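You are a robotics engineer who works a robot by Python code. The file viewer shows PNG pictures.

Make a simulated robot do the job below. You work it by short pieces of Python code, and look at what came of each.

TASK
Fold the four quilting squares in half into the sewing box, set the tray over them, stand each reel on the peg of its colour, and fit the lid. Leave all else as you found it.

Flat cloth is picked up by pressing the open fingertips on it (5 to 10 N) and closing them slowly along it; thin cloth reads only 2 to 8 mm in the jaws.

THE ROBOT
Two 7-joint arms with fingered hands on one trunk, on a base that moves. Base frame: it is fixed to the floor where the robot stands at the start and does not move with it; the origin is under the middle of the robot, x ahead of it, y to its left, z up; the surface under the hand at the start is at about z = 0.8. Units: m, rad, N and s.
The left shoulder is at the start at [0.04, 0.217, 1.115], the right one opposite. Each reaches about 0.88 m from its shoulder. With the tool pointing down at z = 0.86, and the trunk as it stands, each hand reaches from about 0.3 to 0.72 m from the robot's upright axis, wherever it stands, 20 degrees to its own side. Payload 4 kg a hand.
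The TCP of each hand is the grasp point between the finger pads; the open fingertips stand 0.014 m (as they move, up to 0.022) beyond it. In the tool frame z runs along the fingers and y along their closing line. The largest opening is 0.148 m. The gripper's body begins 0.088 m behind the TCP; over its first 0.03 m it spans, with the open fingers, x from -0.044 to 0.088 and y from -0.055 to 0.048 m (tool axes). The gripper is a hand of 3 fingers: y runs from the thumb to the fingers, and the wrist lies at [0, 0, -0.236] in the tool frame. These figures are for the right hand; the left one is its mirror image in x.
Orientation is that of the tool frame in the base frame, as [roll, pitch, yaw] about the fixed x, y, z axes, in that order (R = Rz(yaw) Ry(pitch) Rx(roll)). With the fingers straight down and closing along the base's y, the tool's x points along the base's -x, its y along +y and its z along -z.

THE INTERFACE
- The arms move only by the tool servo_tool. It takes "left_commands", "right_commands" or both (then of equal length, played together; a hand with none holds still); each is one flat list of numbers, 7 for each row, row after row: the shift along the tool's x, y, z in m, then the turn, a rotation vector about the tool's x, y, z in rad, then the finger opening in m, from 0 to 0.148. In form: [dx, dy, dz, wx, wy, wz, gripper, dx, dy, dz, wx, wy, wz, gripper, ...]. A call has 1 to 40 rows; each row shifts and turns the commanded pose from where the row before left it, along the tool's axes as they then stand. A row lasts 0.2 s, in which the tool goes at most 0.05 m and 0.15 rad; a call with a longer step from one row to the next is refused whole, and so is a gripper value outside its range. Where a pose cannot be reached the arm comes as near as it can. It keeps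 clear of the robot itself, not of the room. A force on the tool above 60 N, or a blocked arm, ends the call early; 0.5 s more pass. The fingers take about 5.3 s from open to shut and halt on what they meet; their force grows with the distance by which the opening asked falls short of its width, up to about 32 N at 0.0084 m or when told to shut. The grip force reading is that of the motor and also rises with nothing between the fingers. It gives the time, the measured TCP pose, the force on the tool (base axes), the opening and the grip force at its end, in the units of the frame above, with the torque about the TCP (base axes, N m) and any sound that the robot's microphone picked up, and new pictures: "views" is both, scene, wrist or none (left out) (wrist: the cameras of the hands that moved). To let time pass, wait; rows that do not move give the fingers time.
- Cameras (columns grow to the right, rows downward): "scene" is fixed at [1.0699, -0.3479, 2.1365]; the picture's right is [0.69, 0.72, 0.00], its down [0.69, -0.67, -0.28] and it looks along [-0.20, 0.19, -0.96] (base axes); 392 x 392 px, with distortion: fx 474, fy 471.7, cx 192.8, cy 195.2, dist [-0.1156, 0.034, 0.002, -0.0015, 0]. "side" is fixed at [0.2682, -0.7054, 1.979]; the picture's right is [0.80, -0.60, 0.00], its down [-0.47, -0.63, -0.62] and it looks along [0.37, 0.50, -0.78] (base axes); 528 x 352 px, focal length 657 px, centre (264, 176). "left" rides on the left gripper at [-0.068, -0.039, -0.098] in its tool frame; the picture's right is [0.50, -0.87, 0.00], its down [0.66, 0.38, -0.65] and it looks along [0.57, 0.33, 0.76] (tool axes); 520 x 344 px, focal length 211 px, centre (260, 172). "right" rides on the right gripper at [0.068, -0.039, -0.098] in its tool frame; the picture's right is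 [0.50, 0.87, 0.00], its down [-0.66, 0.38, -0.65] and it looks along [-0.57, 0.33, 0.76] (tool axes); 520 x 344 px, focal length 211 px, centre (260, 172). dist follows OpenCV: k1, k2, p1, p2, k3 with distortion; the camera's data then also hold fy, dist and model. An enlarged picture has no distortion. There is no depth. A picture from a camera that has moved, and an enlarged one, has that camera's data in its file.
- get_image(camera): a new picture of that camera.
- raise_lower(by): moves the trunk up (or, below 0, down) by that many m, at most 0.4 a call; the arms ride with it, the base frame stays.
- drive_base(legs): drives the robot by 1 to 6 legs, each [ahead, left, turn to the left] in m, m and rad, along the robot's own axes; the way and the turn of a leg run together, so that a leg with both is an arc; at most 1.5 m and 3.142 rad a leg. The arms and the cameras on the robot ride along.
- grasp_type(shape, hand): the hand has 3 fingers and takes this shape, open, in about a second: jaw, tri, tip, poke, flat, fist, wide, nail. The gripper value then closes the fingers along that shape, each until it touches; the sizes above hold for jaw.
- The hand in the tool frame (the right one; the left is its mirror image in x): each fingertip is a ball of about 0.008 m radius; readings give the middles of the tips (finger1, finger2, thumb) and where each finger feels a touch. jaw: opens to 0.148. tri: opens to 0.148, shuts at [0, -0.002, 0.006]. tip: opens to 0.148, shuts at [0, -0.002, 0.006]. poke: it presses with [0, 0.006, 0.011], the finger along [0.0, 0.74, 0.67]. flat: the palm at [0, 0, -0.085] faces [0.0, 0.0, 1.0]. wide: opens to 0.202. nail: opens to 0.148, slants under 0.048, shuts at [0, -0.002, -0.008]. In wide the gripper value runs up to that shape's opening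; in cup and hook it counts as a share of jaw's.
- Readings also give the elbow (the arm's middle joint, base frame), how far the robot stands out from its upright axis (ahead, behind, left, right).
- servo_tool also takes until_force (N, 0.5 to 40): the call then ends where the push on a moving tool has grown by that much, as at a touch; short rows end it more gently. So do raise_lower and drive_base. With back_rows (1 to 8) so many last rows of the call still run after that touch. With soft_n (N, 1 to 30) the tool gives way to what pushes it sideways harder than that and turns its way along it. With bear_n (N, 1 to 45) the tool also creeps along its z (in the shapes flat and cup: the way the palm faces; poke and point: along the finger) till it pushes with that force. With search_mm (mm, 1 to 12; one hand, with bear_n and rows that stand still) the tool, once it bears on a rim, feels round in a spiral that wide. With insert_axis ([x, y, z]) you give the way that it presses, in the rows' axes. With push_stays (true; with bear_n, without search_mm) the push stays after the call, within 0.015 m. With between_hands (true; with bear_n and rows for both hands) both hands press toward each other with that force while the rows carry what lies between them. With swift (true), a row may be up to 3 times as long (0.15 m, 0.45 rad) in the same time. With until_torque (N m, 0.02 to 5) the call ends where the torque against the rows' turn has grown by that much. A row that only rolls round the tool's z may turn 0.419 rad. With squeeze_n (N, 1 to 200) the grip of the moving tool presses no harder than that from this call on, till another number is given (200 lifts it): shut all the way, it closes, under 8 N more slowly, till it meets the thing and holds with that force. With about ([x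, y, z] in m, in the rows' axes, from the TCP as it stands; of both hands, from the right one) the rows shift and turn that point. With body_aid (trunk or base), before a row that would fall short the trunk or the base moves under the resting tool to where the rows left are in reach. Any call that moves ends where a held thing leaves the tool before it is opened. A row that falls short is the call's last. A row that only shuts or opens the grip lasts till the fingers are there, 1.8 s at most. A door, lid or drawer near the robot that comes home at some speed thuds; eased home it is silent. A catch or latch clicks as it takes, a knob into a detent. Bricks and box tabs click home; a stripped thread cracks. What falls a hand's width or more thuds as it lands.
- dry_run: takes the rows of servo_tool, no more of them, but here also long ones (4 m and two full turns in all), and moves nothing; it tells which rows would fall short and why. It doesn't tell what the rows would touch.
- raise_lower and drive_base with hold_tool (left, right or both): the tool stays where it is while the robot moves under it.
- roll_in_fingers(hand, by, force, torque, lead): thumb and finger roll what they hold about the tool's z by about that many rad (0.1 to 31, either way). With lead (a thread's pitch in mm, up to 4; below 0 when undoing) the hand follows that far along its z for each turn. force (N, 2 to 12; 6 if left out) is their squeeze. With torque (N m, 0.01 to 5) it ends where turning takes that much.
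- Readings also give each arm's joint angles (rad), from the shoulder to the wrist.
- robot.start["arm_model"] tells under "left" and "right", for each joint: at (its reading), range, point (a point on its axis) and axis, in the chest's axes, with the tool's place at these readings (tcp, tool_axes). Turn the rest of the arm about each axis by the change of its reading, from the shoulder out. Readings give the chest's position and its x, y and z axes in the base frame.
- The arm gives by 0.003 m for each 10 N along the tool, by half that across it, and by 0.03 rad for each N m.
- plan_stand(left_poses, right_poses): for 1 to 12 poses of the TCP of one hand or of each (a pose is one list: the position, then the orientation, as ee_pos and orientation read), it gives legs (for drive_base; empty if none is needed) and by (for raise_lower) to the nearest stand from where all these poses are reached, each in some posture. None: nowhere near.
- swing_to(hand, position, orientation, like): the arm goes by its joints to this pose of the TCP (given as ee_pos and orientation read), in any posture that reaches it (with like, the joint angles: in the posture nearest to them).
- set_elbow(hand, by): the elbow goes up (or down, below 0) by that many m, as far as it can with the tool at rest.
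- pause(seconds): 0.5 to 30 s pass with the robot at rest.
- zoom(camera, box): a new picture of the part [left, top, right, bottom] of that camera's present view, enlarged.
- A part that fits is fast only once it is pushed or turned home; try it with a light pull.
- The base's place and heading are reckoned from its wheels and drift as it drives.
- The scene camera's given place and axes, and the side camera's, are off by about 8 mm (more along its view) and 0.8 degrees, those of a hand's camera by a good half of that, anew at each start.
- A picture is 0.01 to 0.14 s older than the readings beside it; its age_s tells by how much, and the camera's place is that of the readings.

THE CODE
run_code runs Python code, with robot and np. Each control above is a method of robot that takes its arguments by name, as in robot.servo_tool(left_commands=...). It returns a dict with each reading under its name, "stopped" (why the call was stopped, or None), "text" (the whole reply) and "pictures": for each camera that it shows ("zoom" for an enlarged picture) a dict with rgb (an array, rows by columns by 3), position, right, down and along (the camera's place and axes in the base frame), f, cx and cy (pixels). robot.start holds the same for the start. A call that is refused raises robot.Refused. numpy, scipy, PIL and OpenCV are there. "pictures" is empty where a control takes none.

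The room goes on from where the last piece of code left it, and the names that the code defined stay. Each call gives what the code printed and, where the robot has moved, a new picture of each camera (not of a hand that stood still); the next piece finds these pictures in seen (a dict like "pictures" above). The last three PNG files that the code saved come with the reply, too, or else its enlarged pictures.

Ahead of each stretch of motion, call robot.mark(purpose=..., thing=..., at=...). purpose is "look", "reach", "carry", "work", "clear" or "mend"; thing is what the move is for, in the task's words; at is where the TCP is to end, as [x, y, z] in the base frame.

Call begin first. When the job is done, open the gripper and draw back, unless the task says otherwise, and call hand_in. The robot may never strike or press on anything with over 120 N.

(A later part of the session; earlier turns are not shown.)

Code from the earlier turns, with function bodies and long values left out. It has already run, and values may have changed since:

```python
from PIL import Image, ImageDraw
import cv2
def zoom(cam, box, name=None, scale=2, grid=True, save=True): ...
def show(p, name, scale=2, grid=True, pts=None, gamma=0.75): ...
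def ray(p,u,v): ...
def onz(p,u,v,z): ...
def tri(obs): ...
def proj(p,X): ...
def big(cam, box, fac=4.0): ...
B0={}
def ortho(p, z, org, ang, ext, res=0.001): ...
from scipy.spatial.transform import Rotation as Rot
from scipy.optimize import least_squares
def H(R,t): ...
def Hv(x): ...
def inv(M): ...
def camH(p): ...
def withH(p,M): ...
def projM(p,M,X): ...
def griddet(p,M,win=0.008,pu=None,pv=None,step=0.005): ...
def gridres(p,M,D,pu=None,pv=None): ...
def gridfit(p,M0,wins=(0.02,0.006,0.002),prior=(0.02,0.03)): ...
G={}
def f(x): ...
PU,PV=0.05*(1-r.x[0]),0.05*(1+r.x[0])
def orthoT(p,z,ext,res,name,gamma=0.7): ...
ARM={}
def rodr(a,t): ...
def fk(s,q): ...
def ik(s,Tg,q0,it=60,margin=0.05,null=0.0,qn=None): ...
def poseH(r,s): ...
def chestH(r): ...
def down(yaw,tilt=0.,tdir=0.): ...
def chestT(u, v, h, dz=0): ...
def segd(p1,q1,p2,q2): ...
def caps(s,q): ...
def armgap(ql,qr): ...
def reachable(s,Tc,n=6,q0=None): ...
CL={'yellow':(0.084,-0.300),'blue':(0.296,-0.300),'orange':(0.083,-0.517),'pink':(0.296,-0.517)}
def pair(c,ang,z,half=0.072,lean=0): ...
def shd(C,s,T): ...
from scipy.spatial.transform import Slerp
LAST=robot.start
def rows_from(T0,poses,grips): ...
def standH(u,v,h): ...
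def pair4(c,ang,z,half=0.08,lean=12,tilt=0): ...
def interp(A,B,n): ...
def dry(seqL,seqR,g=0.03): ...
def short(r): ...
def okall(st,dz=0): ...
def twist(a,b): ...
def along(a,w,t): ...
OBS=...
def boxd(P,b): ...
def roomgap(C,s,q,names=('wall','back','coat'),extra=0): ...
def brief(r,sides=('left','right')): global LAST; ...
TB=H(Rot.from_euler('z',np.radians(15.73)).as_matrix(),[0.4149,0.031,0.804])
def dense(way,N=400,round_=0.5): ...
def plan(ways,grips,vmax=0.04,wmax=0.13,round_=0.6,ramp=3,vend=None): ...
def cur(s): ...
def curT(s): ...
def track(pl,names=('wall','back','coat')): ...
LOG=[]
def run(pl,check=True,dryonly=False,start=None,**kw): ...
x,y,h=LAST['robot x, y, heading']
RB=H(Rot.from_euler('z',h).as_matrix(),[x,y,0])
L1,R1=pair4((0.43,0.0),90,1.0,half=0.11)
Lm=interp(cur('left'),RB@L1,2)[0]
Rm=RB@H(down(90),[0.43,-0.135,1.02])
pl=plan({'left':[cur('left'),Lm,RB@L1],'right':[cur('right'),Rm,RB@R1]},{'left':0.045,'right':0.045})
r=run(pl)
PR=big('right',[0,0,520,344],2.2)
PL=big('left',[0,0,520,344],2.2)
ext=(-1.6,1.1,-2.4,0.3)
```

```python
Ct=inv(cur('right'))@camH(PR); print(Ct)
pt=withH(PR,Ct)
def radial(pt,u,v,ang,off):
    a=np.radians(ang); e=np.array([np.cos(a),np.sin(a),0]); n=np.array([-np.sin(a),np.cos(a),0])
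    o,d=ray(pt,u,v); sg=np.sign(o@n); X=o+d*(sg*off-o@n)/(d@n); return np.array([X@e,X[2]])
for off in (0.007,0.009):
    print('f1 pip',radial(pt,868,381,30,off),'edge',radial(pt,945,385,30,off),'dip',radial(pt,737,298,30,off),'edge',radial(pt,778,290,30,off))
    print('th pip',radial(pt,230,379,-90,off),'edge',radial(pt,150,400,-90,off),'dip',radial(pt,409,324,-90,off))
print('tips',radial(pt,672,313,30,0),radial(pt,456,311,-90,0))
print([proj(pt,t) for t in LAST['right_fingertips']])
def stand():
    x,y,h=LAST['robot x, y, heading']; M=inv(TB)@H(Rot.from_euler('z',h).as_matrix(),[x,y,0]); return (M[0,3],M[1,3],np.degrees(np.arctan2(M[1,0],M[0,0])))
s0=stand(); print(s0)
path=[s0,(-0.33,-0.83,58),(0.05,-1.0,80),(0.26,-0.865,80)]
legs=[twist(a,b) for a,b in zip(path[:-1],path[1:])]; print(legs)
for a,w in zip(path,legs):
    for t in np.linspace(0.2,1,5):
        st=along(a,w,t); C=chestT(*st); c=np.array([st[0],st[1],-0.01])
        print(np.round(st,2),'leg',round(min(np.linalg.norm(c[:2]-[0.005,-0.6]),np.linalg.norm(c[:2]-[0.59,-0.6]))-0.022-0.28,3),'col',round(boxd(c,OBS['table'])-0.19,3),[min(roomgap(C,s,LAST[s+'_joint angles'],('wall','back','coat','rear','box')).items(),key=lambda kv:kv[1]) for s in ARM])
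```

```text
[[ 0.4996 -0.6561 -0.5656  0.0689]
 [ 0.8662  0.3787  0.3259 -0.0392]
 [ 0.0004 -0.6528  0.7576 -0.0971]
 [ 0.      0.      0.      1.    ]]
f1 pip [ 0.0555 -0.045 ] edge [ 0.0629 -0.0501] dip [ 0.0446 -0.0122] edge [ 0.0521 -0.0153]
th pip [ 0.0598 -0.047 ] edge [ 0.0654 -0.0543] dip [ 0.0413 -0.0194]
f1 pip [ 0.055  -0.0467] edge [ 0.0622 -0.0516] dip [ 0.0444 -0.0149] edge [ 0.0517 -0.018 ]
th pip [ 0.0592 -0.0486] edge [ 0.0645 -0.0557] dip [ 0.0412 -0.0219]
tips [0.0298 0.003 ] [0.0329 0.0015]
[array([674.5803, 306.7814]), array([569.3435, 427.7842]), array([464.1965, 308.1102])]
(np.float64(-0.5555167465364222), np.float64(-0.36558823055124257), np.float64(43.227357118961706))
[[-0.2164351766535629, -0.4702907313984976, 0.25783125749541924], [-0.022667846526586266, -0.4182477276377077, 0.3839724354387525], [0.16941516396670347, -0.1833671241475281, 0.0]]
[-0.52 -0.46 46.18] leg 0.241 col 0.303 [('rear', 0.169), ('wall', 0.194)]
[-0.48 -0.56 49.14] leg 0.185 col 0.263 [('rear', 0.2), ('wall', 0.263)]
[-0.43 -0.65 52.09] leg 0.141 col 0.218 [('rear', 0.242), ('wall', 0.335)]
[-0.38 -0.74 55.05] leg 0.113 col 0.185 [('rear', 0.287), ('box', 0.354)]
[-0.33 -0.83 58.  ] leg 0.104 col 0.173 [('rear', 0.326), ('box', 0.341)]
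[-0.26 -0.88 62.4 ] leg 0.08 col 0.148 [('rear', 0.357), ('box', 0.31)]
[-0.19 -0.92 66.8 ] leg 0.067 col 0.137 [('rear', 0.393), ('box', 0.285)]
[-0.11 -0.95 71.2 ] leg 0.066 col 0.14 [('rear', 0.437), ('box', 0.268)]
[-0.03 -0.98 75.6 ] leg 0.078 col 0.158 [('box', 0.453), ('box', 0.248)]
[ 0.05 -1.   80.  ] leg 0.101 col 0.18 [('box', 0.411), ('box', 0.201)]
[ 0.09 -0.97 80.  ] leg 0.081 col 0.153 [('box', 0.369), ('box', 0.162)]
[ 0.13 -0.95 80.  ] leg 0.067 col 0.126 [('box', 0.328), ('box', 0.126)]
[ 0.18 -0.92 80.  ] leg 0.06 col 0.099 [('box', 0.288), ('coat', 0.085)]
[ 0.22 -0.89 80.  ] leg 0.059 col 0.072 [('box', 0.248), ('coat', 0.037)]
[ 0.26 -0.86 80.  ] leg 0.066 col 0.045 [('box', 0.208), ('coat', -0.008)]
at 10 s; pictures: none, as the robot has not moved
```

```python
OBS['coat']=([0.75,-0.63,0],[1.3,-0.36,1])
def swivel(s,q,by):
    q=np.array(q,float); T,P,A=fk(s,q); z0=P[3][2]
    for k in range(200):
        T1,P,A=fk(s,q); d=z0+by-P[3][2]
        if abs(d)<0.002: break
        J=np.r_[np.cross(A,T1[:3,3]-P).T,A.T]; nv=np.linalg.svd(J)[2][-1]
        ge=sum(np.cross(A[i],P[3]-P[i])[2]*nv[i] for i in range(3))
        q,e=ik(s,T,q+nv*np.sign(ge*d)*0.02)
    return q
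def simseq(st,q0,seq,dz=0,verbose=True):
    C=chestT(*st,dz); q={s:np.array(q0[s]) for s in ARM}; Tp={s:C@fk(s,q[s])[0] for s in ARM}; out=[]
    for name,(L,R) in seq:
        tg={'left':L,'right':R}; em=0; g=9; ag=9
        PP={s:interp(Tp[s],tg[s],8) for s in ARM}
        for i in range(8):
            for s in ARM:
                q[s],e=ik(s,inv(C)@PP[s][i],q[s],margin=0.04); em=max(em,e)
            g=min(g,min(roomgap(C,'right',q['right'],('coat','back')).values())); ag=min(ag,armgap(q['left'],q['right']))
        Tp=tg; out.append((em,g,ag))
        if verbose: print(f"{name:8s} err {em:.3f} coat {g:.3f} arms {ag:.3f} elbR",np.round((C@np.r_[fk('right',q['right'])[1][3],1])[:3],2),np.round(q['left'],1),np.round(q['right'],1))
    return out
BX=(0.521,-0.474)
def toBox(): return [('mid',pair4((0.42,-0.46),130,0.26,half=0.07,lean=8)),('over',pair4((0.48,-0.474),90,0.25,half=0.07,lean=4)),('in',pair4((0.48,-0.474),90,0.1,half=0.068,lean=0)),('lay',pair4((0.555,-0.474),90,0.035,half=0.068,lean=0,tilt=20)),('out',pair4((0.5,-0.474),90,0.2,half=0.07,lean=4))]
def pick(k,ang): return [(k+'^',pair4(CL[k],ang,0.17,half=0.07)),(k,pair4(CL[k],ang,0.016,half=0.066)),(k+'^',pair4(CL[k],ang,0.2,half=0.07))]
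back=[('back',pair4((0.38,-0.46),135,0.2,half=0.07,lean=8))]
seq=pick('blue',180)+toBox()+pick('pink',90)+toBox()[1:]+back+pick('yellow',180)+toBox()+back+pick('orange',180)+toBox()
for by in (0.0,0.1):
    q0={'left':LAST['left_joint angles'],'right':swivel('right',LAST['right_joint angles'],by)}
    for st in [(0.24,-0.86,78)]:
        print(by,st,roomgap(chestT(*st),'right',q0['right'])); simseq(st,q0,seq)
```

```text
.9 -2.1] [ 1.6  0.1 -1.9  2.4 -2.5  1.8  1.7]
pink^    err 0.000 coat 0.110 arms 0.054 elbR [ 0.56 -0.54  0.45] [ 1.8  0.3 -1.4  1.7 -1.9  2.1 -2.2] [ 1.9  0.2 -1.4  2.4 -1.9  1.9  1.4]
over     err 0.000 coat -0.029 arms 0.032 elbR [ 0.74 -0.66  0.44] [ 1.9 -0.3 -1.6  0.8 -1.9  2.2 -2.6] [ 2.1  0.8 -1.5  2.2 -1.8  2.   0.6]
in       err 0.000 coat -0.052 arms 0.000 elbR [ 0.74 -0.63  0.35] [ 1.6 -0.2 -1.6  1.1 -2.1  1.9 -2.2] [ 1.7  0.8 -1.7  2.3 -2.   1.8  0.8]
lay      err 0.000 coat -0.052 arms -0.002 elbR [ 0.73 -0.62  0.35] [ 1.4 -0.2 -1.5  1.2 -2.2  1.5 -2.1] [ 1.7  0.7 -2.   2.3 -2.4  1.9  0.8]
out      err 0.000 coat -0.049 arms 0.002 elbR [ 0.76 -0.67  0.41] [ 1.8 -0.3 -1.6  0.8 -2.   2.1 -2.5] [ 2.   0.8 -1.6  2.3 -1.9  1.9  0.6]
back     err 0.000 coat -0.038 arms 0.028 elbR [ 0.72 -0.62  0.42] [ 1.7  0.3 -1.3  1.6 -2.1  2.1 -1.5] [ 1.9  0.7 -1.6  2.2 -1.8  1.8  0. ]
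yellow^  err 0.000 coat 0.004 arms 0.042 elbR [ 0.38 -0.51  0.38] [ 1.6  1.  -1.3  1.6 -2.1  2.1 -1.4] [ 1.8 -0.3 -1.7  0.7 -1.7  1.8 -1.3]
yellow   err 0.000 coat 0.222 arms 0.053 elbR [ 0.39 -0.51  0.28] [ 1.2  1.  -1.3  1.7 -2.1  1.7 -1.3] [ 1.5 -0.3 -1.8  0.7 -1.8  1.5 -1.2]
yellow^  err 0.000 coat 0.222 arms 0.054 elbR [ 0.37 -0.52  0.4 ] [ 1.7  1.  -1.3  1.6 -2.1  2.2 -1.5] [ 1.8 -0.4 -1.7  0.6 -1.7  1.8 -1.4]
mid      err 0.000 coat -0.021 arms 0.040 elbR [ 0.73 -0.66  0.45] [ 1.8  0.1 -1.4  1.4 -2.   2.2 -1.7] [ 2.1  0.7 -1.6  2.1 -1.7  1.9 -0.1]
over     err 0.000 coat -0.021 arms 0.029 elbR [ 0.74 -0.67  0.45] [ 1.9 -0.3 -1.6  0.8 -2.   2.2 -2.6] [ 2.1  0.8 -1.6  2.2 -1.7  2.   0.6]
in       err 0.000 coat -0.051 arms -0.000 elbR [ 0.74 -0.63  0.36] [ 1.6 -0.2 -1.6  1.1 -2.1  1.9 -2.2] [ 1.8  0.8 -1.7  2.3 -2.   1.8  0.8]
lay      err 0.000 coat -0.050 arms -0.003 elbR [ 0.72 -0.61  0.36] [ 1.4 -0.2 -1.4  1.2 -2.2  1.5 -2.1] [ 1.8  0.7 -2.   2.3 -2.3  1.9  0.8]
out      err 0.000 coat -0.046 arms 0.001 elbR [ 0.75 -0.68  0.42] [ 1.8 -0.3 -1.6  0.8 -2.   2.1 -2.5] [ 2.   0.8 -1.6  2.3 -1.8  1.9  0.6]
back     err 0.000 coat -0.035 arms 0.028 elbR [ 0.72 -0.63  0.43] [ 1.7  0.3 -1.3  1.6 -2.1  2.1 -1.5] [ 2.   0.7 -1.6  2.2 -1.8  1.7  0. ]
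orange^  err 0.000 coat -0.002 arms 0.042 elbR [ 0.48 -0.51  0.41] [ 1.3  1.4 -0.9  2.5 -1.9  2.1 -0.9] [ 1.9 -0.1 -1.6  1.8 -1.8  1.5 -0.3]
orange   err 0.011 coat 0.150 arms 0.055 elbR [ 0.47 -0.5   0.31] [ 1.   1.4 -1.3  2.5 -2.2  1.6 -0.8] [ 1.6 -0.1 -1.8  1.9 -2.   1.3 -0.2]
orange^  err 0.011 coat 0.150 arms 0.057 elbR [ 0.48 -0.52  0.43] [ 1.6  1.3 -1.   2.4 -1.8  2.1 -0.9] [ 1.9 -0.1 -1.5  1.8 -1.7  1.6 -0.4]
mid      err 0.000 coat -0.019 arms 0.040 elbR [ 0.73 -0.67  0.46] [ 1.9  0.1 -1.4  1.4 -1.9  2.1 -1.7] [ 2.1  0.7 -1.6  2.1 -1.7  1.8 -0.1]
over     err 0.000 coat -0.019 arms 0.029 elbR [ 0.73 -0.67  0.46] [ 1.9 -0.3 -1.6  0.8 -1.9  2.2 -2.6] [ 2.1  0.8 -1.6  2.2 -1.7  1.9  0.6]
in       err 0.000 coat -0.050 arms -0.001 elbR [ 0.74 -0.64  0.37] [ 1.7 -0.2 -1.6  1.1 -2.   1.9 -2.2] [ 1.8  0.7 -1.8  2.3 -2.   1.7  0.8]
lay      err 0.000 coat -0.049 arms -0.004 elbR [ 0.72 -0.61  0.36] [ 1.4 -0.2 -1.5  1.2 -2.2  1.5 -2.1] [ 1.8  0.7 -2.1  2.3 -2.3  1.9  0.8]
out      err 0.000 coat -0.045 arms 0.001 elbR [ 0.75 -0.68  0.43] [ 1.8 -0.3 -1.6  0.8 -1.9  2.1 -2.5] [ 2.   0.8 -1.7  2.3 -1.8  1.8  0.7]
0.1 (0.24, -0.86, 78) {'wall': 0.414, 'back': 0.104, 'coat': 0.003}
blue^    err 0.000 coat 0.013 arms 0.061 elbR [ 0.56 -0.54  0.44] [ 1.6  0.6 -1.3  1.6 -2.2  2.1 -1. ] [ 2.   0.2 -2.1  1.2 -1.3  1.5 -1.4]
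blue     err 0.000 coat 0.097 arms 0.053 elbR [ 0.56 -0.51  0.35] [ 1.3  0.6 -1.3  1.6 -2.3  1.8 -1. ] [ 1.7  0.1 -2.1  1.2 -1.4  1.2 -1.3]
blue^    err 0.000 coat 0.097 arms 0.054 elbR [ 0.55 -0.54  0.46] [ 1.6  0.5 -1.3  1.5 -2.2  2.1 -1.1] [ 2.   0.1 -2.1  1.1 -1.3  1.6 -1.4]
mid      err 0.000 coat 0.030 arms 0.040 elbR [ 0.69 -0.72  0.55] [ 1.8  0.1 -1.4  1.4 -2.   2.2 -1.7] [ 2.5  0.6 -2.2  2.1 -1.3  1.4 -0.1]
over     err 0.000 coat 0.049 arms 0.029 elbR [ 0.68 -0.74  0.57] [ 1.9 -0.3 -1.6  0.8 -1.9  2.2 -2.6] [ 2.6  0.6 -2.3  2.2 -1.3  1.3  0.6]
in       err 0.000 coat 0.018 arms -0.004 elbR [ 0.67 -0.64  0.51] [ 1.6 -0.2 -1.6  1.1 -2.1  1.9 -2.2] [ 2.3  0.5 -2.4  2.3 -1.6  1.   1. ]
lay      err 0.000 coat 0.023 arms -0.009 elbR [ 0.65 -0.59  0.46] [ 1.4 -0.2 -1.5  1.2 -2.2  1.5 -2.1] [ 2.1  0.4 -2.5  2.3 -2.   1.3  1.1]
out      err 0.000 coat 0.010 arms -0.004 elbR [ 0.71 -0.72  0.53] [ 1.8 -0.3 -1.6  0.8 -2.   2.1 -2.5] [ 2.5  0.7 -2.3  2.3 -1.5  1.3  0.7]
pink^    err 0.000 coat 0.031 arms 0.036 elbR [ 0.51 -0.62  0.58] [ 1.7  0.3 -1.4  1.7 -1.9  2.1 -2.2] [ 2.4  0.1 -1.9  2.4 -1.6  1.1  1.7]
pink     err 0.000 coat 0.186 arms 0.053 elbR [ 0.45 -0.53  0.46] [ 1.4  0.3 -1.6  1.8 -2.1  1.9 -2.1] [ 2.1 -0.2 -2.2  2.4 -2.3  1.   2.2]
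pink^    err 0.000 coat 0.168 arms 0.054 elbR [ 0.52 -0.64  0.59] [ 1.8  0.3 -1.4  1.7 -1.9  2.1 -2.2] [ 2.5  0.1 -1.9  2.4 -1.5  1.1  1.5]
over     err 0.000 coat 0.048 arms 0.032 elbR [ 0.69 -0.73  0.55] [ 1.9 -0.3 -1.6  0.8 -1.9  2.2 -2.6] [ 2.6  0.6 -2.2  2.2 -1.4  1.4  0.6]
in       err 0.000 coat -0.002 arms -0.004 elbR [ 0.69 -0.64  0.49] [ 1.6 -0.2 -1.6  1.1 -2.1  1.9 -2.2] [ 2.2  0.6 -2.3  2.3 -1.7  1.1  0.9]
lay      err 0.000 coat 0.002 arms -0.009 elbR [ 0.65 -0.59  0.46] [ 1.4 -0.2 -1.5  1.2 -2.2  1.5 -2.1] [ 2.1  0.4 -2.5  2.3 -2.   1.3  1.1]
out      err 0.000 coat 0.010 arms -0.004 elbR [ 0.71 -0.72  0.53] [ 1.8 -0.3 -1.6  0.8 -2.   2.1 -2.5] [ 2.5  0.7 -2.3  2.3 -1.5  1.3  0.7]
back     err 0.000 coat 0.019 arms 0.028 elbR [ 0.68 -0.67  0.53] [ 1.7  0.3 -1.3  1.6 -2.1  2.1 -1.5] [ 2.4  0.6 -2.1  2.2 -1.4  1.2  0. ]
yellow^  err 0.000 coat 0.039 arms 0.042 elbR [ 0.38 -0.52  0.4 ] [ 1.6  1.  -1.3  1.6 -2.1  2.1 -1.4] [ 1.9 -0.4 -2.   0.7 -1.3  1.6 -1.3]
yellow   err 0.000 coat 0.233 arms 0.053 elbR [ 0.38 -0.51  0.31] [ 1.2  1.  -1.3  1.7 -2.1  1.7 -1.3] [ 1.6 -0.4 -2.   0.7 -1.4  1.4 -1.2]
yellow^  err 0.000 coat 0.230 arms 0.054 elbR [ 0.37 -0.52  0.4 ] [ 1.7  1.  -1.3  1.6 -2.1  2.2 -1.5] [ 1.9 -0.4 -1.8  0.6 -1.6  1.8 -1.4]
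mid      err 0.000 coat -0.007 arms 0.040 elbR [ 0.73 -0.68  0.48] [ 1.8  0.1 -1.4  1.4 -2.   2.2 -1.7] [ 2.2  0.7 -1.7  2.1 -1.6  1.7 -0.1]
over     err 0.000 coat -0.005 arms 0.029 elbR [ 0.73 -0.69  0.48] [ 1.9 -0.3 -1.6  0.8 -2.   2.2 -2.6] [ 2.2  0.7 -1.8  2.2 -1.6  1.8  0.6]
in       err 0.000 coat -0.043 arms -0.002 elbR [ 0.73 -0.64  0.4 ] [ 1.6 -0.2 -1.6  1.1 -2.1  1.9 -2.2] [ 1.9  0.7 -1.9  2.3 -1.9  1.6  0.9]
lay      err 0.000 coat -0.042 arms -0.006 elbR [ 0.71 -0.61  0.39] [ 1.4 -0.2 -1.4  1.2 -2.2  1.5 -2.1] [ 1.9  0.6 -2.2  2.3 -2.2  1.7  0.9]
out      err 0.000 coat -0.036 arms -0.001 elbR [ 0.75 -0.69  0.46] [ 1.8 -0.3 -1.6  0.8 -2.   2.1 -2.5] [ 2.2  0.8 -1.8  2.3 -1.7  1.7  0.7]
back     err 0.000 coat -0.022 arms 0.028 elbR [ 0.71 -0.64  0.46] [ 1.7  0.3 -1.3  1.6 -2.1  2.1 -1.5] [ 2.1  0.6 -1.8  2.2 -1.7  1.6  0. ]
orange^  err 0.000 coat 0.004 arms 0.042 elbR [ 0.48 -0.52  0.44] [ 1.3  1.4 -0.9  2.5 -1.9  2.1 -0.9] [ 2.  -0.1 -1.6  1.8 -1.6  1.4 -0.3]
orange   err 0.011 coat 0.158 arms 0.055 elbR [ 0.46 -0.5   0.34] [ 1.   1.4 -1.3  2.5 -2.2  1.6 -0.8] [ 1.7 -0.1 -1.9  1.9 -1.9  1.2 -0.1]
orange^  err 0.011 coat 0.159 arms 0.057 elbR [ 0.48 -0.53  0.46] [ 1.6  1.3 -1.   2.4 -1.8  2.1 -0.9] [ 2.  -0.1 -1.6  1.8 -1.6  1.4 -0.4]
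mid      err 0.000 coat -0.008 arms 0.040 elbR [ 0.73 -0.68  0.48] [ 1.9  0.1 -1.4  1.4 -1.9  2.1 -1.7] [ 2.2  0.7 -1.8  2.1 -1.6  1.7 -0.1]
over     err 0.000 coat -0.002 arms 0.029 elbR [ 0.73 -0.69  0.49] [ 1.9 -0.3 -1.6  0.8 -1.9  2.2 -2.6] [ 2.3  0.7 -1.8  2.2 -1.6  1.8  0.6]
in       err 0.000 coat -0.041 arms -0.002 elbR [ 0.73 -0.64  0.41] [ 1.7 -0.2 -1.6  1.1 -2.   1.9 -2.2] [ 1.9  0.7 -1.9  2.3 -1.9  1.5  0.9]
lay      err 0.000 coat -0.040 arms -0.007 elbR [ 0.71 -0.61  0.4 ] [ 1.4 -0.2 -1.5  1.2 -2.2  1.5 -2.1] [ 1.9  0.6 -2.2  2.3 -2.2  1.7  0.9]
out      err 0.000 coat -0.034 arms -0.002 elbR [ 0.75 -0.69  0.46] [ 1.8 -0.3 -1.6  0.8 -1.9  2.1 -2.5] [ 2.2  0.8 -1.9  2.3 -1.7  1.7  0.7]
at 10 s; pictures: none, as the robot has not moved
```

```python
def simseq2(st,q0,seq,verbose=True):
    q={s:np.array(q0[s]) for s in ARM}; C=chestT(*st); Tp={s:C@fk(s,q[s])[0] for s in ARM}; out=[]
    for name,tg in seq:
        if name=='turn':
            C=chestT(*tg); Tp={s:C@fk(s,q[s])[0] for s in ARM}; continue
        tg={'left':tg[0],'right':tg[1]}; em={'left':0,'right':0}; g=9; ag=9
        PP={s:interp(Tp[s],tg[s],6) for s in ARM}
        for i in range(6):
            for s in ARM:
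                q[s],e=ik(s,inv(C)@PP[s][i],q[s],margin=0.05); em[s]=max(em[s],e)
            g=min(g,min(roomgap(C,'right',q['right'],('coat','back')).values())); ag=min(ag,armgap(q['left'],q['right']))
        Tp=tg; out.append((name,round(em['left'],3),round(em['right'],3),g,round(ag,3)))
    return out
q0={s:LAST[s+'_joint angles'] for s in ARM}
for A in [(0.19,-0.87,60),(0.17,-0.88,62),(0.2,-0.86,65),(0.2,-0.88,55),(0.16,-0.89,55)]:
    Bs=(A[0],A[1],90)
    seq=pick('yellow',180)+[('turn',A)]+toBox()[1:]+pick('blue',110)[:1]+pick('blue',90)+toBox()[1:]+pick('pink',90)+toBox()[1:]+[('turn',Bs)]+pick('orange',180)+[('turn',A)]+toBox()[1:]
    o=simseq2(Bs,q0,seq)
    print(A,'coat',min(x[3] for x in o),'arms',min(x[4] for x in o),[x[:3] for x in o if max(x[1:3])>0.001])
```

```text
(0.19, -0.87, 60) coat 0.046 arms 0.005 [('blue^', np.float64(0.004), np.float64(0.0))]
(0.17, -0.88, 62) coat 0.061 arms 0.006 [('blue^', np.float64(0.011), np.float64(0.0)), ('blue', np.float64(0.007), np.float64(0.0)), ('blue^', np.float64(0.017), np.float64(0.0)), ('over', np.float64(0.004), np.float64(0.0))]
(0.2, -0.86, 65) coat 0.015 arms 0.002 [('blue^', np.float64(0.007), np.float64(0.0))]
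(0.2, -0.88, 55) coat 0.057 arms 0.005 []
(0.16, -0.89, 55) coat 0.076 arms 0.006 [('blue^', np.float64(0.004), np.float64(0.0)), ('blue^', np.float64(0.01), np.float64(0.0))]
at 10 s; pictures: none, as the robot has not moved
```

```python
s0=stand()
path=[s0,(-0.33,-0.84,60),(0.06,-1.0,88)]
legs=[twist(a,b) for a,b in zip(path[:-1],path[1:])]; print(legs)
robot.mark(purpose='reach',thing='orange quilting square',at=[float(x) for x in (TB@[0.083,-0.517,0.016,1])[:3]])
r=robot.drive_base(legs=legs); brief(r); print(stand())
```

```text
[[-0.23265655474047653, -0.4730477608918767, 0.2927378425353058], [-0.046767288906515096, -0.4231926050409717, 0.4886921905584123]]
t 15.9 stopped: None | robot [0.752, -0.9244, 1.812]
  left pos [ 0.5383 -0.5368  1.0018] F [0.5, -0.6, -0.4] T [0.09, 0.07, 0.04] w 0.0444 gf 0.0 q [1.573, 0.63, -1.154, 2.007, -2.11, 2.162, -0.901] elb [0.267, -0.681, 1.128]
  right pos [ 0.7518 -0.483   1.0009] F [-0.6, 0.0, 0.2] T [-0.01, -0.09, 0.01] w 0.0469 gf 0.1 q [1.869, 0.668, -1.564, 1.997, -1.766, 1.737, -0.77] elb [1.076, -0.502, 1.205]
(np.float64(0.06546236728613808), np.float64(-1.011009519475111), np.float64(88.08995247770517))
at 16 s; pictures: scene, right, left, side
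```

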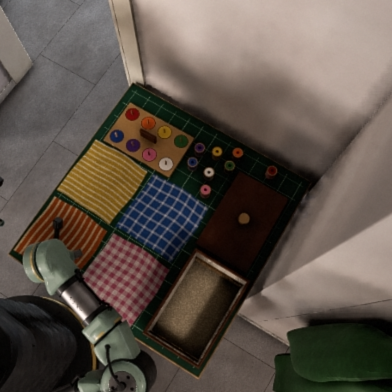

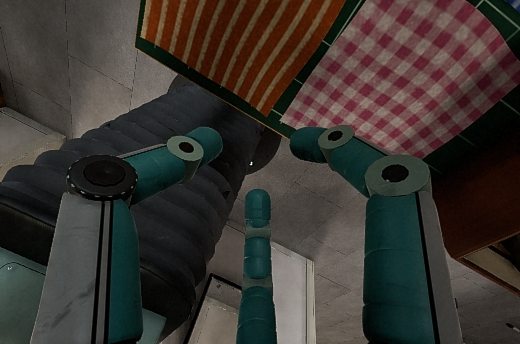

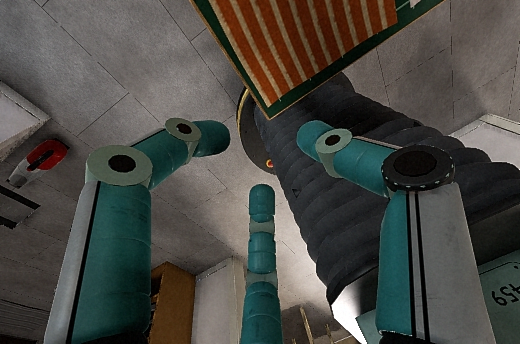

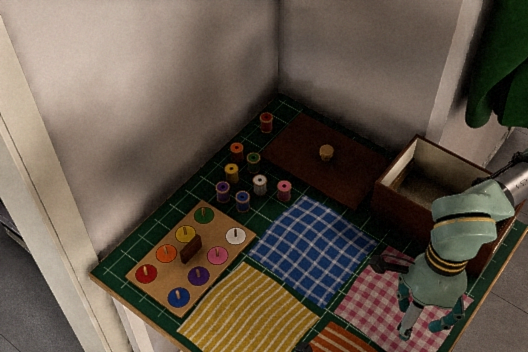

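```python
REFEXT=(-0.04,0.64,-0.65,0.04); RES=0.0005
def orthoM(p,M,z,ext=REFEXT,res=RES,img=None):
    q=withH(p,M)
    if img is not None: q['rgb']=img
    return ortho(q,z,(0,0),0.,ext,res)
def hp(im):
    g=np.log(cv2.GaussianBlur(im.astype(np.float32).sum(-1),(0,0),1.5)+25); return g-cv2.GaussianBlur(g,(0,0),10)
REF=orthoM(B0['scene'],G['scene'][0],0.001)
def toT(c,r,ext=REFEXT,res=RES): return np.array([ext[0]+c*res,ext[3]-r*res])
def flatmask():
    m=np.zeros(REF.shape[:2],np.uint8)
    def rect(u0,u1,v0,v1,val): m[int((REFEXT[3]-v1)/RES):int((REFEXT[3]-v0)/RES),int((u0-REFEXT[0])/RES):int((u1-REFEXT[0])/RES)]=val
    rect(-0.024,0.415,-0.628,-0.195,1); return m
def match(p,M,search=0.02,ps=0.03,ref=None,mask=None):
    ref=REF if ref is None else ref; mask=flatmask() if mask is None else mask
    o=orthoM(p,M,0.001); valid=orthoM(p,M,0.001,img=np.full(p['rgb'].shape[:2],255,np.uint8))>250
    a,b=hp(o),hp(ref); h=int(ps/RES); S=int(search/RES); out=[]
    for r in range(h,a.shape[0]-h,h//2):
        for c in range(h,a.shape[1]-h,h//2):
            if not valid[r-h:r+h,c-h:c+h].all() or mask[r-h:r+h,c-h:c+h].mean()<0.8: continue
            r0,c0=max(r-h-S,0),max(c-h-S,0); W=b[r0:r+h+S,c0:c+h+S]
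            cc=cv2.matchTemplate(W,a[r-h:r+h,c-h:c+h],cv2.TM_CCOEFF_NORMED); _,mx,_,(x,y)=cv2.minMaxLoc(cc)
            if mx<0.7 or not(0<x<cc.shape[1]-1 and 0<y<cc.shape[0]-1): continue
            Hx=cc[y,x-1]-2*mx+cc[y,x+1]; Hy=cc[y-1,x]-2*mx+cc[y+1,x]
            sx=-(cc[y,x+1]-cc[y,x-1])/2/min(Hx,-1e-6); sy=-(cc[y+1,x]-cc[y-1,x])/2/min(Hy,-1e-6)
            uv=projM(p,M,np.r_[toT(c,r),0.001])[0]
            out.append([*uv,*toT(c0+x+h+sx,r0+y+h+sy),*(toT(c0+x+h+sx,r0+y+h+sy)-toT(c,r)),mx,-Hx,-Hy])
    return np.array(out),o
PR=big('right',[0,0,520,344],2.5); PL=big('left',[0,0,520,344],2.5)
ims=[]
for P in (PR,PL):
    m,o=match(P,inv(TB)@camH(P)); print(len(m)); 
    if len(m): print(np.round(m[np.argsort(-m[:,6])[:12],2:],4))
    ims.append(cv2.addWeighted(np.clip(o*1.8,0,255).astype(np.uint8),0.6,REF,0.5,0)[600:,:1000])
Image.fromarray(np.hstack(ims)).resize((1400,546)).save('ov.png')
```

```text
116
[[ 0.2966 -0.5295 -0.0084  0.0155  0.9917  0.0289  0.0276]
 [ 0.3116 -0.5296 -0.0084  0.0154  0.9916  0.0287  0.028 ]
 [ 0.103  -0.5575 -0.007   0.0175  0.9912  0.0539  0.0031]
 [ 0.2821 -0.4996 -0.0079  0.0154  0.9909  0.029   0.0294]
 [ 0.2819 -0.5145 -0.0081  0.0155  0.9908  0.0278  0.0271]
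 [ 0.1476 -0.558  -0.0074  0.017   0.9907  0.0573  0.0031]
 [ 0.1326 -0.5727 -0.0074  0.0173  0.9906  0.0561  0.0029]
 [ 0.3265 -0.5149 -0.0085  0.0151  0.9903  0.0306  0.0274]
 [ 0.297  -0.4849 -0.008   0.0151  0.9902  0.0301  0.0289]
 [ 0.1175 -0.587  -0.0075  0.018   0.9902  0.0442  0.029 ]
 [ 0.2673 -0.4846 -0.0077  0.0154  0.9898  0.029   0.03  ]
 [ 0.2524 -0.4845 -0.0076  0.0155  0.9897  0.0306  0.028 ]]
18
[[ 0.011  -0.5721 -0.009   0.0179  0.9916  0.0506  0.0023]
 [ 0.0111 -0.5574 -0.0089  0.0176  0.9898  0.0575  0.0022]
 [ 0.0109 -0.5865 -0.0091  0.0185  0.9878  0.0399  0.0241]
 [ 0.0259 -0.5573 -0.0091  0.0177  0.9878  0.0536  0.0026]
 [ 0.0406 -0.5723 -0.0094  0.0177  0.9868  0.0536  0.0027]
 [ 0.0555 -0.5723 -0.0095  0.0177  0.9861  0.058   0.0025]
 [ 0.0258 -0.5721 -0.0092  0.0179  0.9847  0.0532  0.0026]
 [ 0.0113 -0.5422 -0.0087  0.0178  0.9832  0.0552  0.0022]
 [ 0.0405 -0.5866 -0.0095  0.0184  0.9818  0.0422  0.029 ]
 [ 0.085  -0.5868 -0.01    0.0182  0.9801  0.0419  0.0282]
 [ 0.0257 -0.5866 -0.0093  0.0184  0.9785  0.0461  0.0271]
 [ 0.0554 -0.5867 -0.0096  0.0183  0.9778  0.0452  0.0297]]
at 16 s; pictures: ov.png
```

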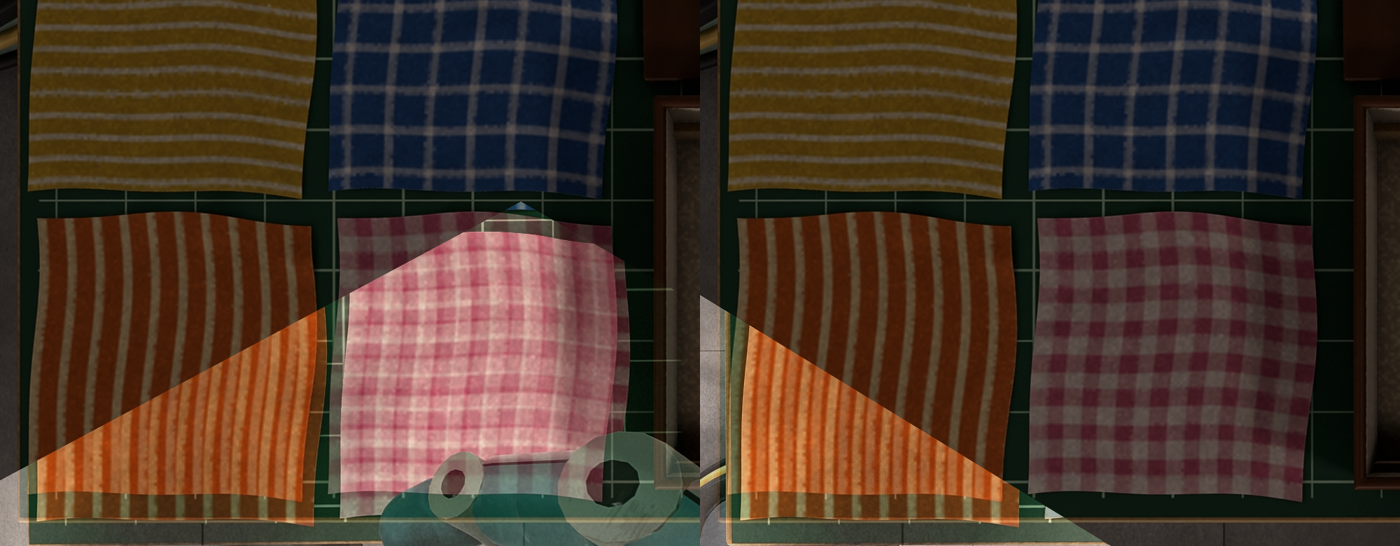

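```python
VIEWS=[]; STANDS=[]; HE={'left':np.zeros(6),'right':np.zeros(6)}; ZT=[0.806]
def TBof(x,z): return H(Rot.from_euler('xyz',[x[3],x[4],x[2]]).as_matrix(),[x[0],x[1],z])
def newstand(T): STANDS.append(np.array([T[0,3],T[1,3],np.arctan2(T[1,0],T[0,0]),0,0])); return len(STANDS)-1
def addview(side,p,k,pts=None,D=None,z=0.001):
    # rows: nx,ny,axis,target,z
    R=[]
    if pts is not None:
        for u,v,a,b in pts[:,:4]:
            n=((u-p['cx'])/p['f'],(v-p['cy'])/p['f']); R+=[(*n,0,a,z),(*n,1,b,z)]
    if D is not None:
        for kind,i,u,v in D: R.append(((u-p['cx'])/p['f'],(v-p['cy'])/p['f'],kind,i*PU if kind==0 else -i*PV,0))
    R=np.array(R)
    if len(R)>160: R=R[np.linspace(0,len(R)-1,160).astype(int)]
    VIEWS.append(dict(side=side,C=camH(p),k=k,R=R))
def vres(V,M):
    R=V['R']; d=np.c_[R[:,:2],np.ones(len(R))]@M[:3,:3].T; X=M[:3,3]+d*((R[:,4]-M[2,3])/d[:,2])[:,None]
    return X[np.arange(len(R)),R[:,2].astype(int)]-R[:,3]
def solve(verbose=True):
    global TB
    ns=len(STANDS); x0=np.r_[HE['left'],HE['right'],ZT[0],np.concatenate(STANDS)]
    def f(x):
        he={'left':x[:6],'right':x[6:12]}; r=[x[0:3]/0.003,x[3:6]/0.006,x[6:9]/0.003,x[9:12]/0.006]
        Ts=[inv(TBof(x[13+5*k:18+5*k],x[12])) for k in range(ns)]
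        for k in range(ns): r+= [x[16+5*k:18+5*k]/0.002,(x[13+5*k:16+5*k]-x0[13+5*k:16+5*k])/0.1]
        for V in VIEWS:
            e=vres(V,Ts[V['k']]@V['C']@Hv(he[V['side']])); e=e/np.sqrt(1+np.abs(e)/0.002); r.append(e/0.0006*np.sqrt(8/max(len(e),30)))
        for g in EXTRA: r.append(np.atleast_1d(g(he,x[12])))
        return np.concatenate(r)
    r=least_squares(f,x0,x_scale=0.003); x=r.x
    HE['left'],HE['right'],ZT[0]=x[:6],x[6:12],x[12]
    for k in range(ns): STANDS[k]=x[13+5*k:18+5*k]
    TB=TBof(STANDS[-1],ZT[0])
    if verbose:
        print('HE',HE['left'],HE['right'],'z',round(ZT[0],4),'stand',STANDS[-1])
        print('rms',[round(float(np.sqrt(np.mean(vres(V,inv(TBof(STANDS[V['k']],ZT[0]))@V['C']@Hv(HE[V['side']]))**2)))*1000,2) for V in VIEWS])
EXTRA=[]
def camT(side,p): return inv(TB)@camH(p)@Hv(HE[side])
def goodmatch(m,tol=0.003):
    if len(m)==0: return m
    g=m[(m[:,6]>0.9)&(np.minimum(m[:,7],m[:,8])>0.012)]
    if len(g)<3: return g[:0]
    d=g[:,4:6]; c=d[np.argmax([(np.linalg.norm(d-x,axis=1)<tol).sum() for x in d])]
    return g[np.linalg.norm(d-c,axis=1)<tol]
k=newstand(camH(B0['right'])@inv(G['right'][0])); addview('right',B0['right'],k,D=G['right'][1])
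k=newstand(TB)
for s,P in (('right',PR),('left',PL)):
    g=goodmatch(match(P,inv(TB)@camH(P))[0]); print(s,len(g))
    if len(g): addview(s,P,k,pts=g)
solve(); print(stand())
```

```text
right 95
left 7
HE [-0.0005  0.0004  0.0003 -0.0006 -0.0003 -0.0009] [ 0.0001 -0.     -0.0002  0.     -0.0001  0.0007] z 0.8077 stand [0.4221 0.0144 0.2837 0.0006 0.0003]
rms [0.21, 0.15, 0.11]
(np.float64(0.054171267105509346), np.float64(-0.9941686098102167), np.float64(87.56486345677182))
at 16 s; pictures: none, as the robot has not moved
```

```python
s0=stand(); tgt=(0.205,-0.885,90)
w=twist(s0,tgt); print(s0,w)
assert abs(s0[0]-0.057)<0.01 and abs(s0[1]+0.993)<0.01
print([round(float(np.linalg.norm(np.array(along(s0,w,t)[:2])-[0.005,-0.6])-0.302),3) for t in np.linspace(0,1,6)])
r=robot.drive_base(legs=[w]); brief(r); print(stand())
```

```text
(np.float64(0.054171267105509346), np.float64(-0.9941686098102167), np.float64(87.56486345677182)) [0.11235737360756466, -0.14848613236221644, 0.04250115041496501]
[0.095, 0.079, 0.066, 0.056, 0.049, 0.046]
t 18.2 stopped: None | robot [0.8635, -0.7732, 1.857]
  left pos [ 0.6357 -0.396   1.0019] F [-0.1, -0.5, -0.1] T [0.08, -0.02, 0.04] w 0.0444 gf 0.0 q [1.573, 0.63, -1.154, 2.007, -2.11, 2.162, -0.901] elb [0.372, -0.551, 1.128]
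  right pos [ 0.8465 -0.3329  1.0013] F [-0.2, -0.9, -0.4] T [0.13, -0.02, -0.02] w 0.0469 gf 0.0 q [1.869, 0.668, -1.564, 1.998, -1.766, 1.737, -0.77] elb [1.172, -0.337, 1.205]
(np.float64(0.2035370862701792), np.float64(-0.8802232659516679), np.float64(90.14317390673835))
at 18 s; pictures: scene, right, left, side
```

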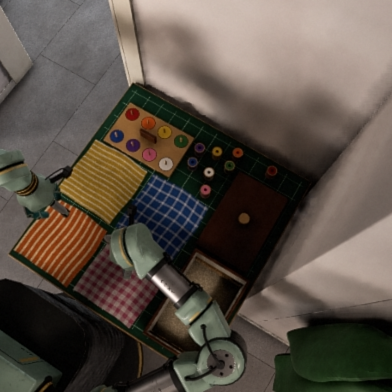

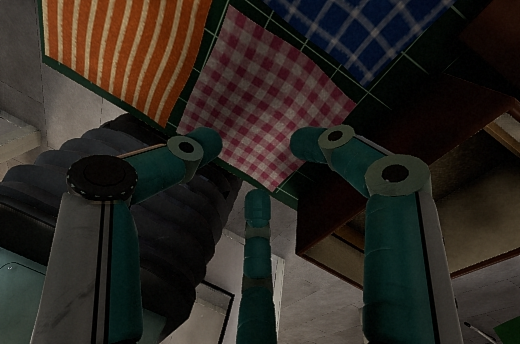

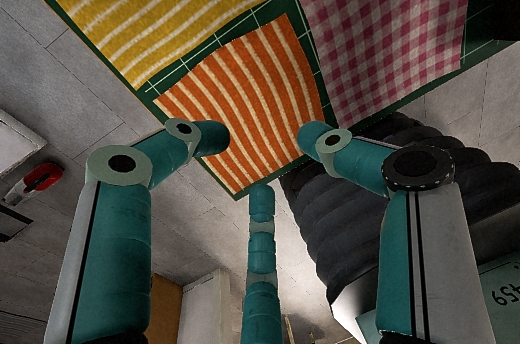

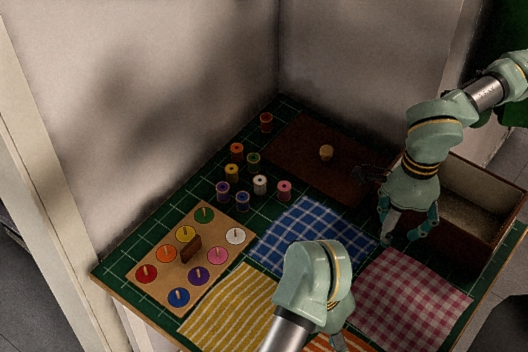

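```python
PR=big('right',[0,0,520,250],2.5); PL=big('left',[0,0,520,250],2.5)
k=newstand(TB)
for s,P in (('right',PR),('left',PL)):
    g=goodmatch(match(P,camT(s,P),search=0.012)[0]); print(s,len(g),g[:,4:6].mean(0))
    if len(g): addview(s,P,k,pts=g)
solve(); print(stand())
f=cv2.GaussianBlur(REF,(0,0),1).astype(float)
green=(f[...,1]>1.2*f[...,0])&(f[...,1]>1.02*f[...,2])|(f.sum(-1)<45)
m=cv2.morphologyEx((~green).astype(np.uint8),cv2.MORPH_OPEN,np.ones((9,9),np.uint8)); m=cv2.morphologyEx(m,cv2.MORPH_CLOSE,np.ones((5,5),np.uint8))
n,lab=cv2.connectedComponents(m); CE={}; vis=(255*(REF/255.)**0.7).astype(np.uint8).copy()
for k_,c in CL.items():
    mm=(lab==lab[int((REFEXT[3]-c[1])/RES),int((c[0]-REFEXT[0])/RES)]).astype(np.uint8)
    ct=max(cv2.findContours(mm,cv2.RETR_EXTERNAL,cv2.CHAIN_APPROX_NONE)[0],key=len)[:,0]; P=np.array([toT(x+.5,y+.5) for x,y in ct])
    idx=[int(np.argmax(P@d)) for d in ((-1,1),(-1,-1),(1,-1),(1,1))]
    mids=[P[(idx[i]+((idx[(i+1)%4]-idx[i])%len(P))//2)%len(P)] for i in range(4)]
    CE[k_]=dict(corners=P[idx],left=mids[0],near=mids[1],right=mids[2],far=mids[3]); print(k_,P[idx].round(4).tolist(),'\n   mids',np.round(mids,4).tolist(),'area',mm.sum()*RES**2)
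    cv2.polylines(vis,[ct],True,(0,255,255),1)
Image.fromarray(vis[400:,:950]).save('cl.png')
```

```text
right 158 [-0.0045 -0.004 ]
left 119 [-0.0043 -0.0037]
HE [-0.0002  0.0004  0.0004 -0.0006 -0.0024 -0.0035] [-0.0003 -0.0004 -0.0005  0.0004 -0.0012  0.0015] z 0.8074 stand [ 0.4252  0.0201  0.2818  0.0005 -0.0001]
rms [0.23, 0.14, 0.09, 0.15, 0.22]
(np.float64(0.2003519561363034), np.float64(-0.8842856244121498), np.float64(90.25477581163841))
yellow [[-0.0138, -0.2002], [-0.0208, -0.3963], [0.1762, -0.4033], [0.1822, -0.2052]] 
   mids [[-0.0173, -0.2982], [0.0783, -0.3973], [0.1858, -0.3042], [0.0852, -0.1942]] area 0.039890499999999995
blue [[0.2012, -0.1998], [0.1942, -0.3963], [0.3903, -0.4018], [0.3968, -0.2062]] 
   mids [[0.1972, -0.2978], [0.2922, -0.3973], [0.3998, -0.3042], [0.2998, -0.1952]] area 0.03956125
orange [[-0.0138, -0.4158], [-0.0208, -0.6128], [0.1762, -0.6188], [0.1828, -0.4218]] 
   mids [[-0.0173, -0.5142], [0.0778, -0.6138], [0.1862, -0.5202], [0.0847, -0.4108]] area 0.039952
pink [[0.2007, -0.4158], [0.1942, -0.6128], [0.3903, -0.6188], [0.3973, -0.4212]] 
   mids [[0.1972, -0.5132], [0.2922, -0.6138], [0.3998, -0.5207], [0.2992, -0.4102]] area 0.03988775
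at 18 s; pictures: cl.png
```

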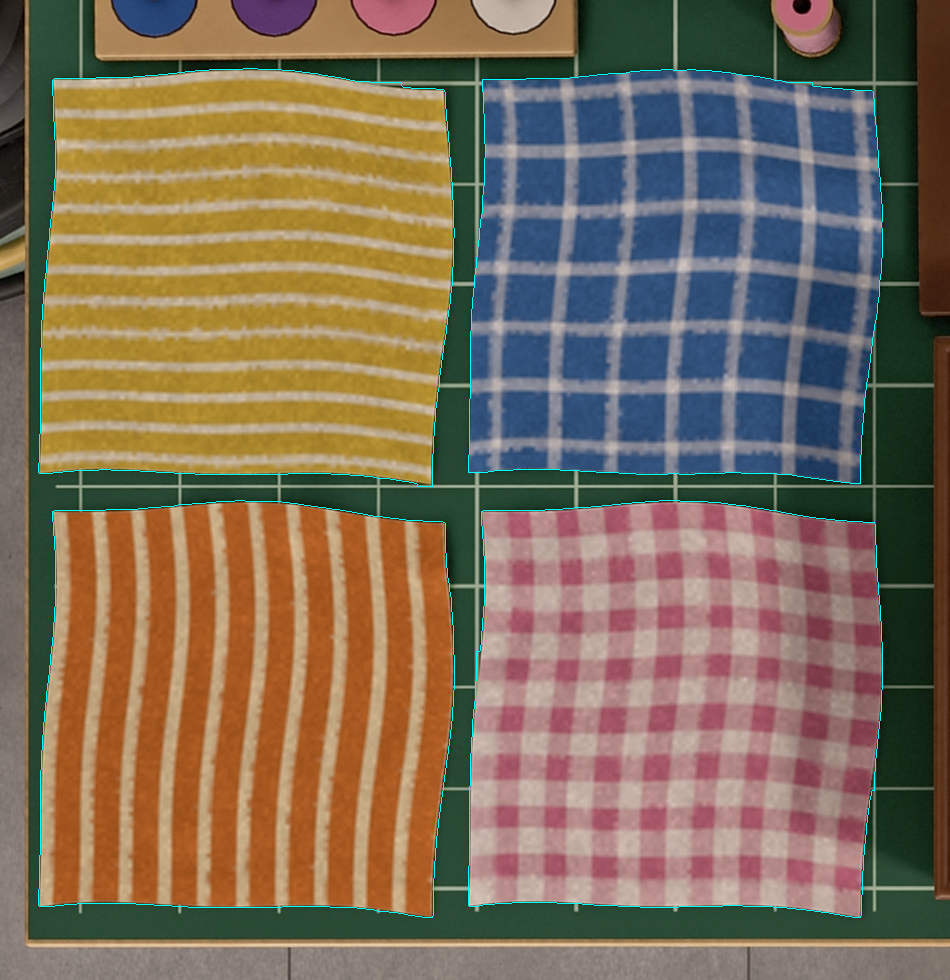

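```python
def both(seq,g,**kw):
    ways={'left':[cur('left')]+[TB@x[0] for x in seq],'right':[cur('right')]+[TB@x[1] for x in seq]}
    return plan(ways,{'left':g,'right':g},**kw)
def mark(purpose,thing,T): robot.mark(purpose=purpose,thing=thing,at=[round(float(x),4) for x in (TB@T)[:3,3]])
c=(0.0845,-0.516); ang=178.2
seq=[pair4(c,ang,0.10,half=0.068,lean=14),pair4(c,ang,0.030,half=0.063,lean=14)]
pl=both(seq,0.045,vmax=[0.04,0.035,0.02])
print(track(pl,('coat','box')))
mark('reach','orange quilting square',seq[-1][1])
r=run(pl)
for s in ARM: print((curT(s)@np.c_[np.array(r[s+'_fingertips']),np.ones(3)].T).T[:,:3])
```

```text
{'left': (array([ 1.13,  0.92, -1.19,  2.26, -2.27,  1.84, -0.9 ]), array([-0.289, -0.62 ,  0.214]), {'coat': 0.629, 'box': 0.342}), 'right': (array([ 1.52,  0.26, -1.69,  2.06, -2.17,  1.47, -0.14]), array([ 0.48 , -0.483,  0.288]), {'coat': 0.079, 'box': 0.11})}
10 rows
t 21.5 stopped: None | robot [0.8635, -0.7732, 1.857]
  left pos [ 0.5884 -0.4672  0.8372] F [0.3, 0.3, -0.3] T [-0.04, 0.03, 0.01] w 0.0444 gf 0.1 q [1.148, 0.92, -1.208, 2.281, -2.258, 1.834, -0.881] elb [0.318, -0.655, 1.025]
  right pos [ 0.7111 -0.4358  0.8368] F [-0.3, -0.3, 0.1] T [0.03, -0.05, 0.01] w 0.0469 gf 0.0 q [1.527, 0.26, -1.684, 2.075, -2.175, 1.484, -0.124] elb [1.021, -0.31, 1.095]
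  >> left joints allow a turn about the tool's z of: [2.269, -4.363]
  >> right joints allow a turn about the tool's z of: [3.665, -3.142]
[[ 0.0086 -0.4872  0.0198]
 [ 0.0078 -0.539   0.0206]
 [ 0.0519 -0.5143  0.0317]]
[[ 0.1626 -0.4914  0.0206]
 [ 0.1598 -0.5441  0.021 ]
 [ 0.1163 -0.5174  0.0315]]
at 22 s; pictures: scene, right, left, side
```

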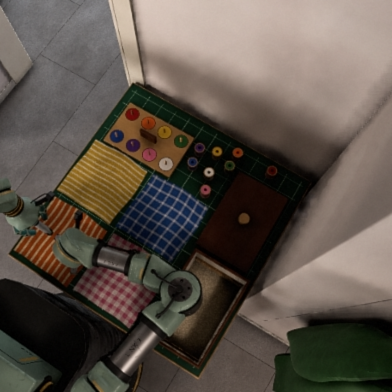

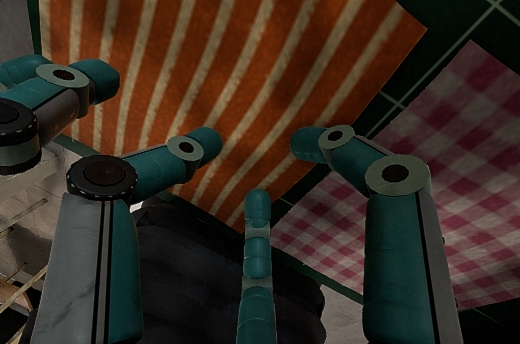

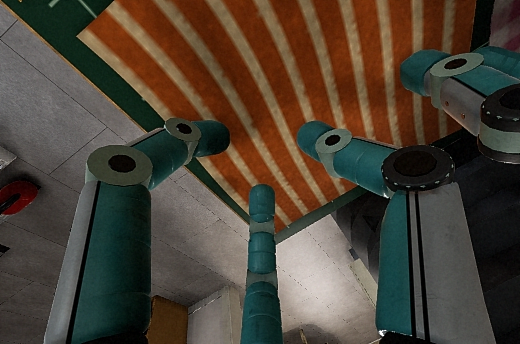

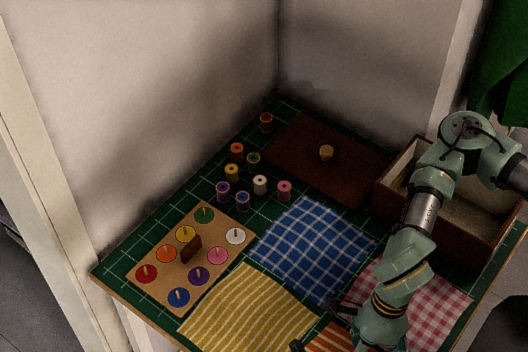

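```python
PR=big('right',[0,0,520,300],1.6); PL=big('left',[0,0,520,300],1.6)
for s,P in (('right',PR),('left',PL)):
    g=goodmatch(match(P,camT(s,P),search=0.008,ps=0.02)[0]); print(s,len(g),g[:,4:6].mean(0) if len(g) else None)
    if len(g)>3: addview(s,P,len(STANDS)-1,pts=g)
solve()
def tipsT(s): return (curT(s)@np.c_[np.array(LAST[s+'_fingertips']),np.ones(3)].T).T[:,:3]
def servo(**kw):
    r=robot.servo_tool(**kw); LOG.append(r); brief(r,[s for s in ARM if s+'_commands' in kw]); return r
mark('work','orange quilting square',pair4(c,ang,0.019,half=0.061,lean=14)[1])
rows=[0,0,0.004,0,0,0,0.045]*2+[0,0,0,0,0,0,0.045]*4
r=servo(left_commands=rows,right_commands=rows,bear_n=6)
for s in ARM: print(tipsT(s))
```

```text
right 27 [ 0.0017 -0.0005]
left 3 [ 0.0014 -0.0021]
HE [-0.001   0.0006  0.0003 -0.0008 -0.0047 -0.0032] [-0.0004 -0.0005 -0.0016  0.0017 -0.0034  0.0022] z 0.8076 stand [0.4242 0.0205 0.2805 0.0012 0.0004]
rms [0.29, 0.15, 0.18, 0.32, 0.22, 0.35]
t 23.4 stopped: None | robot [0.8635, -0.7732, 1.857]
  left pos [ 0.5934 -0.4661  0.8186] F [-0.1, -0.1, 3.1] T [-0.09, 0.1, 0.01] w 0.0449 gf 0.0 q [1.112, 0.904, -1.232, 2.267, -2.297, 1.803, -0.871] elb [0.322, -0.654, 1.014]
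  right pos [ 0.7074 -0.4368  0.8189] F [1.1, -0.6, 5.1] T [0.1, -0.09, -0.01] w 0.0463 gf 0.1 q [1.494, 0.246, -1.71, 2.054, -2.208, 1.464, -0.119] elb [1.016, -0.312, 1.083]
  >> left_touch: [[-0.022, 0.0177, 0.015], [0.0227, 0.018, 0.0149], -]
  >> right_touch: [[0.0232, 0.0193, 0.0155], [-0.0234, 0.0189, 0.0144], -]
  >> left joints allow a turn about the tool's z of: [2.269, -4.363]
  >> right joints allow a turn about the tool's z of: [3.665, -3.142]
[[ 0.0171 -0.4878  0.0024]
 [ 0.0144 -0.5399  0.0022]
 [ 0.0585 -0.5153  0.0133]]
[[ 0.1594 -0.4922  0.0039]
 [ 0.1583 -0.5444  0.0023]
 [ 0.114  -0.5178  0.0138]]
at 23 s; pictures: scene, right, left, side, 480_zoom.png, 481_zoom.png, 482_zoom.png
```

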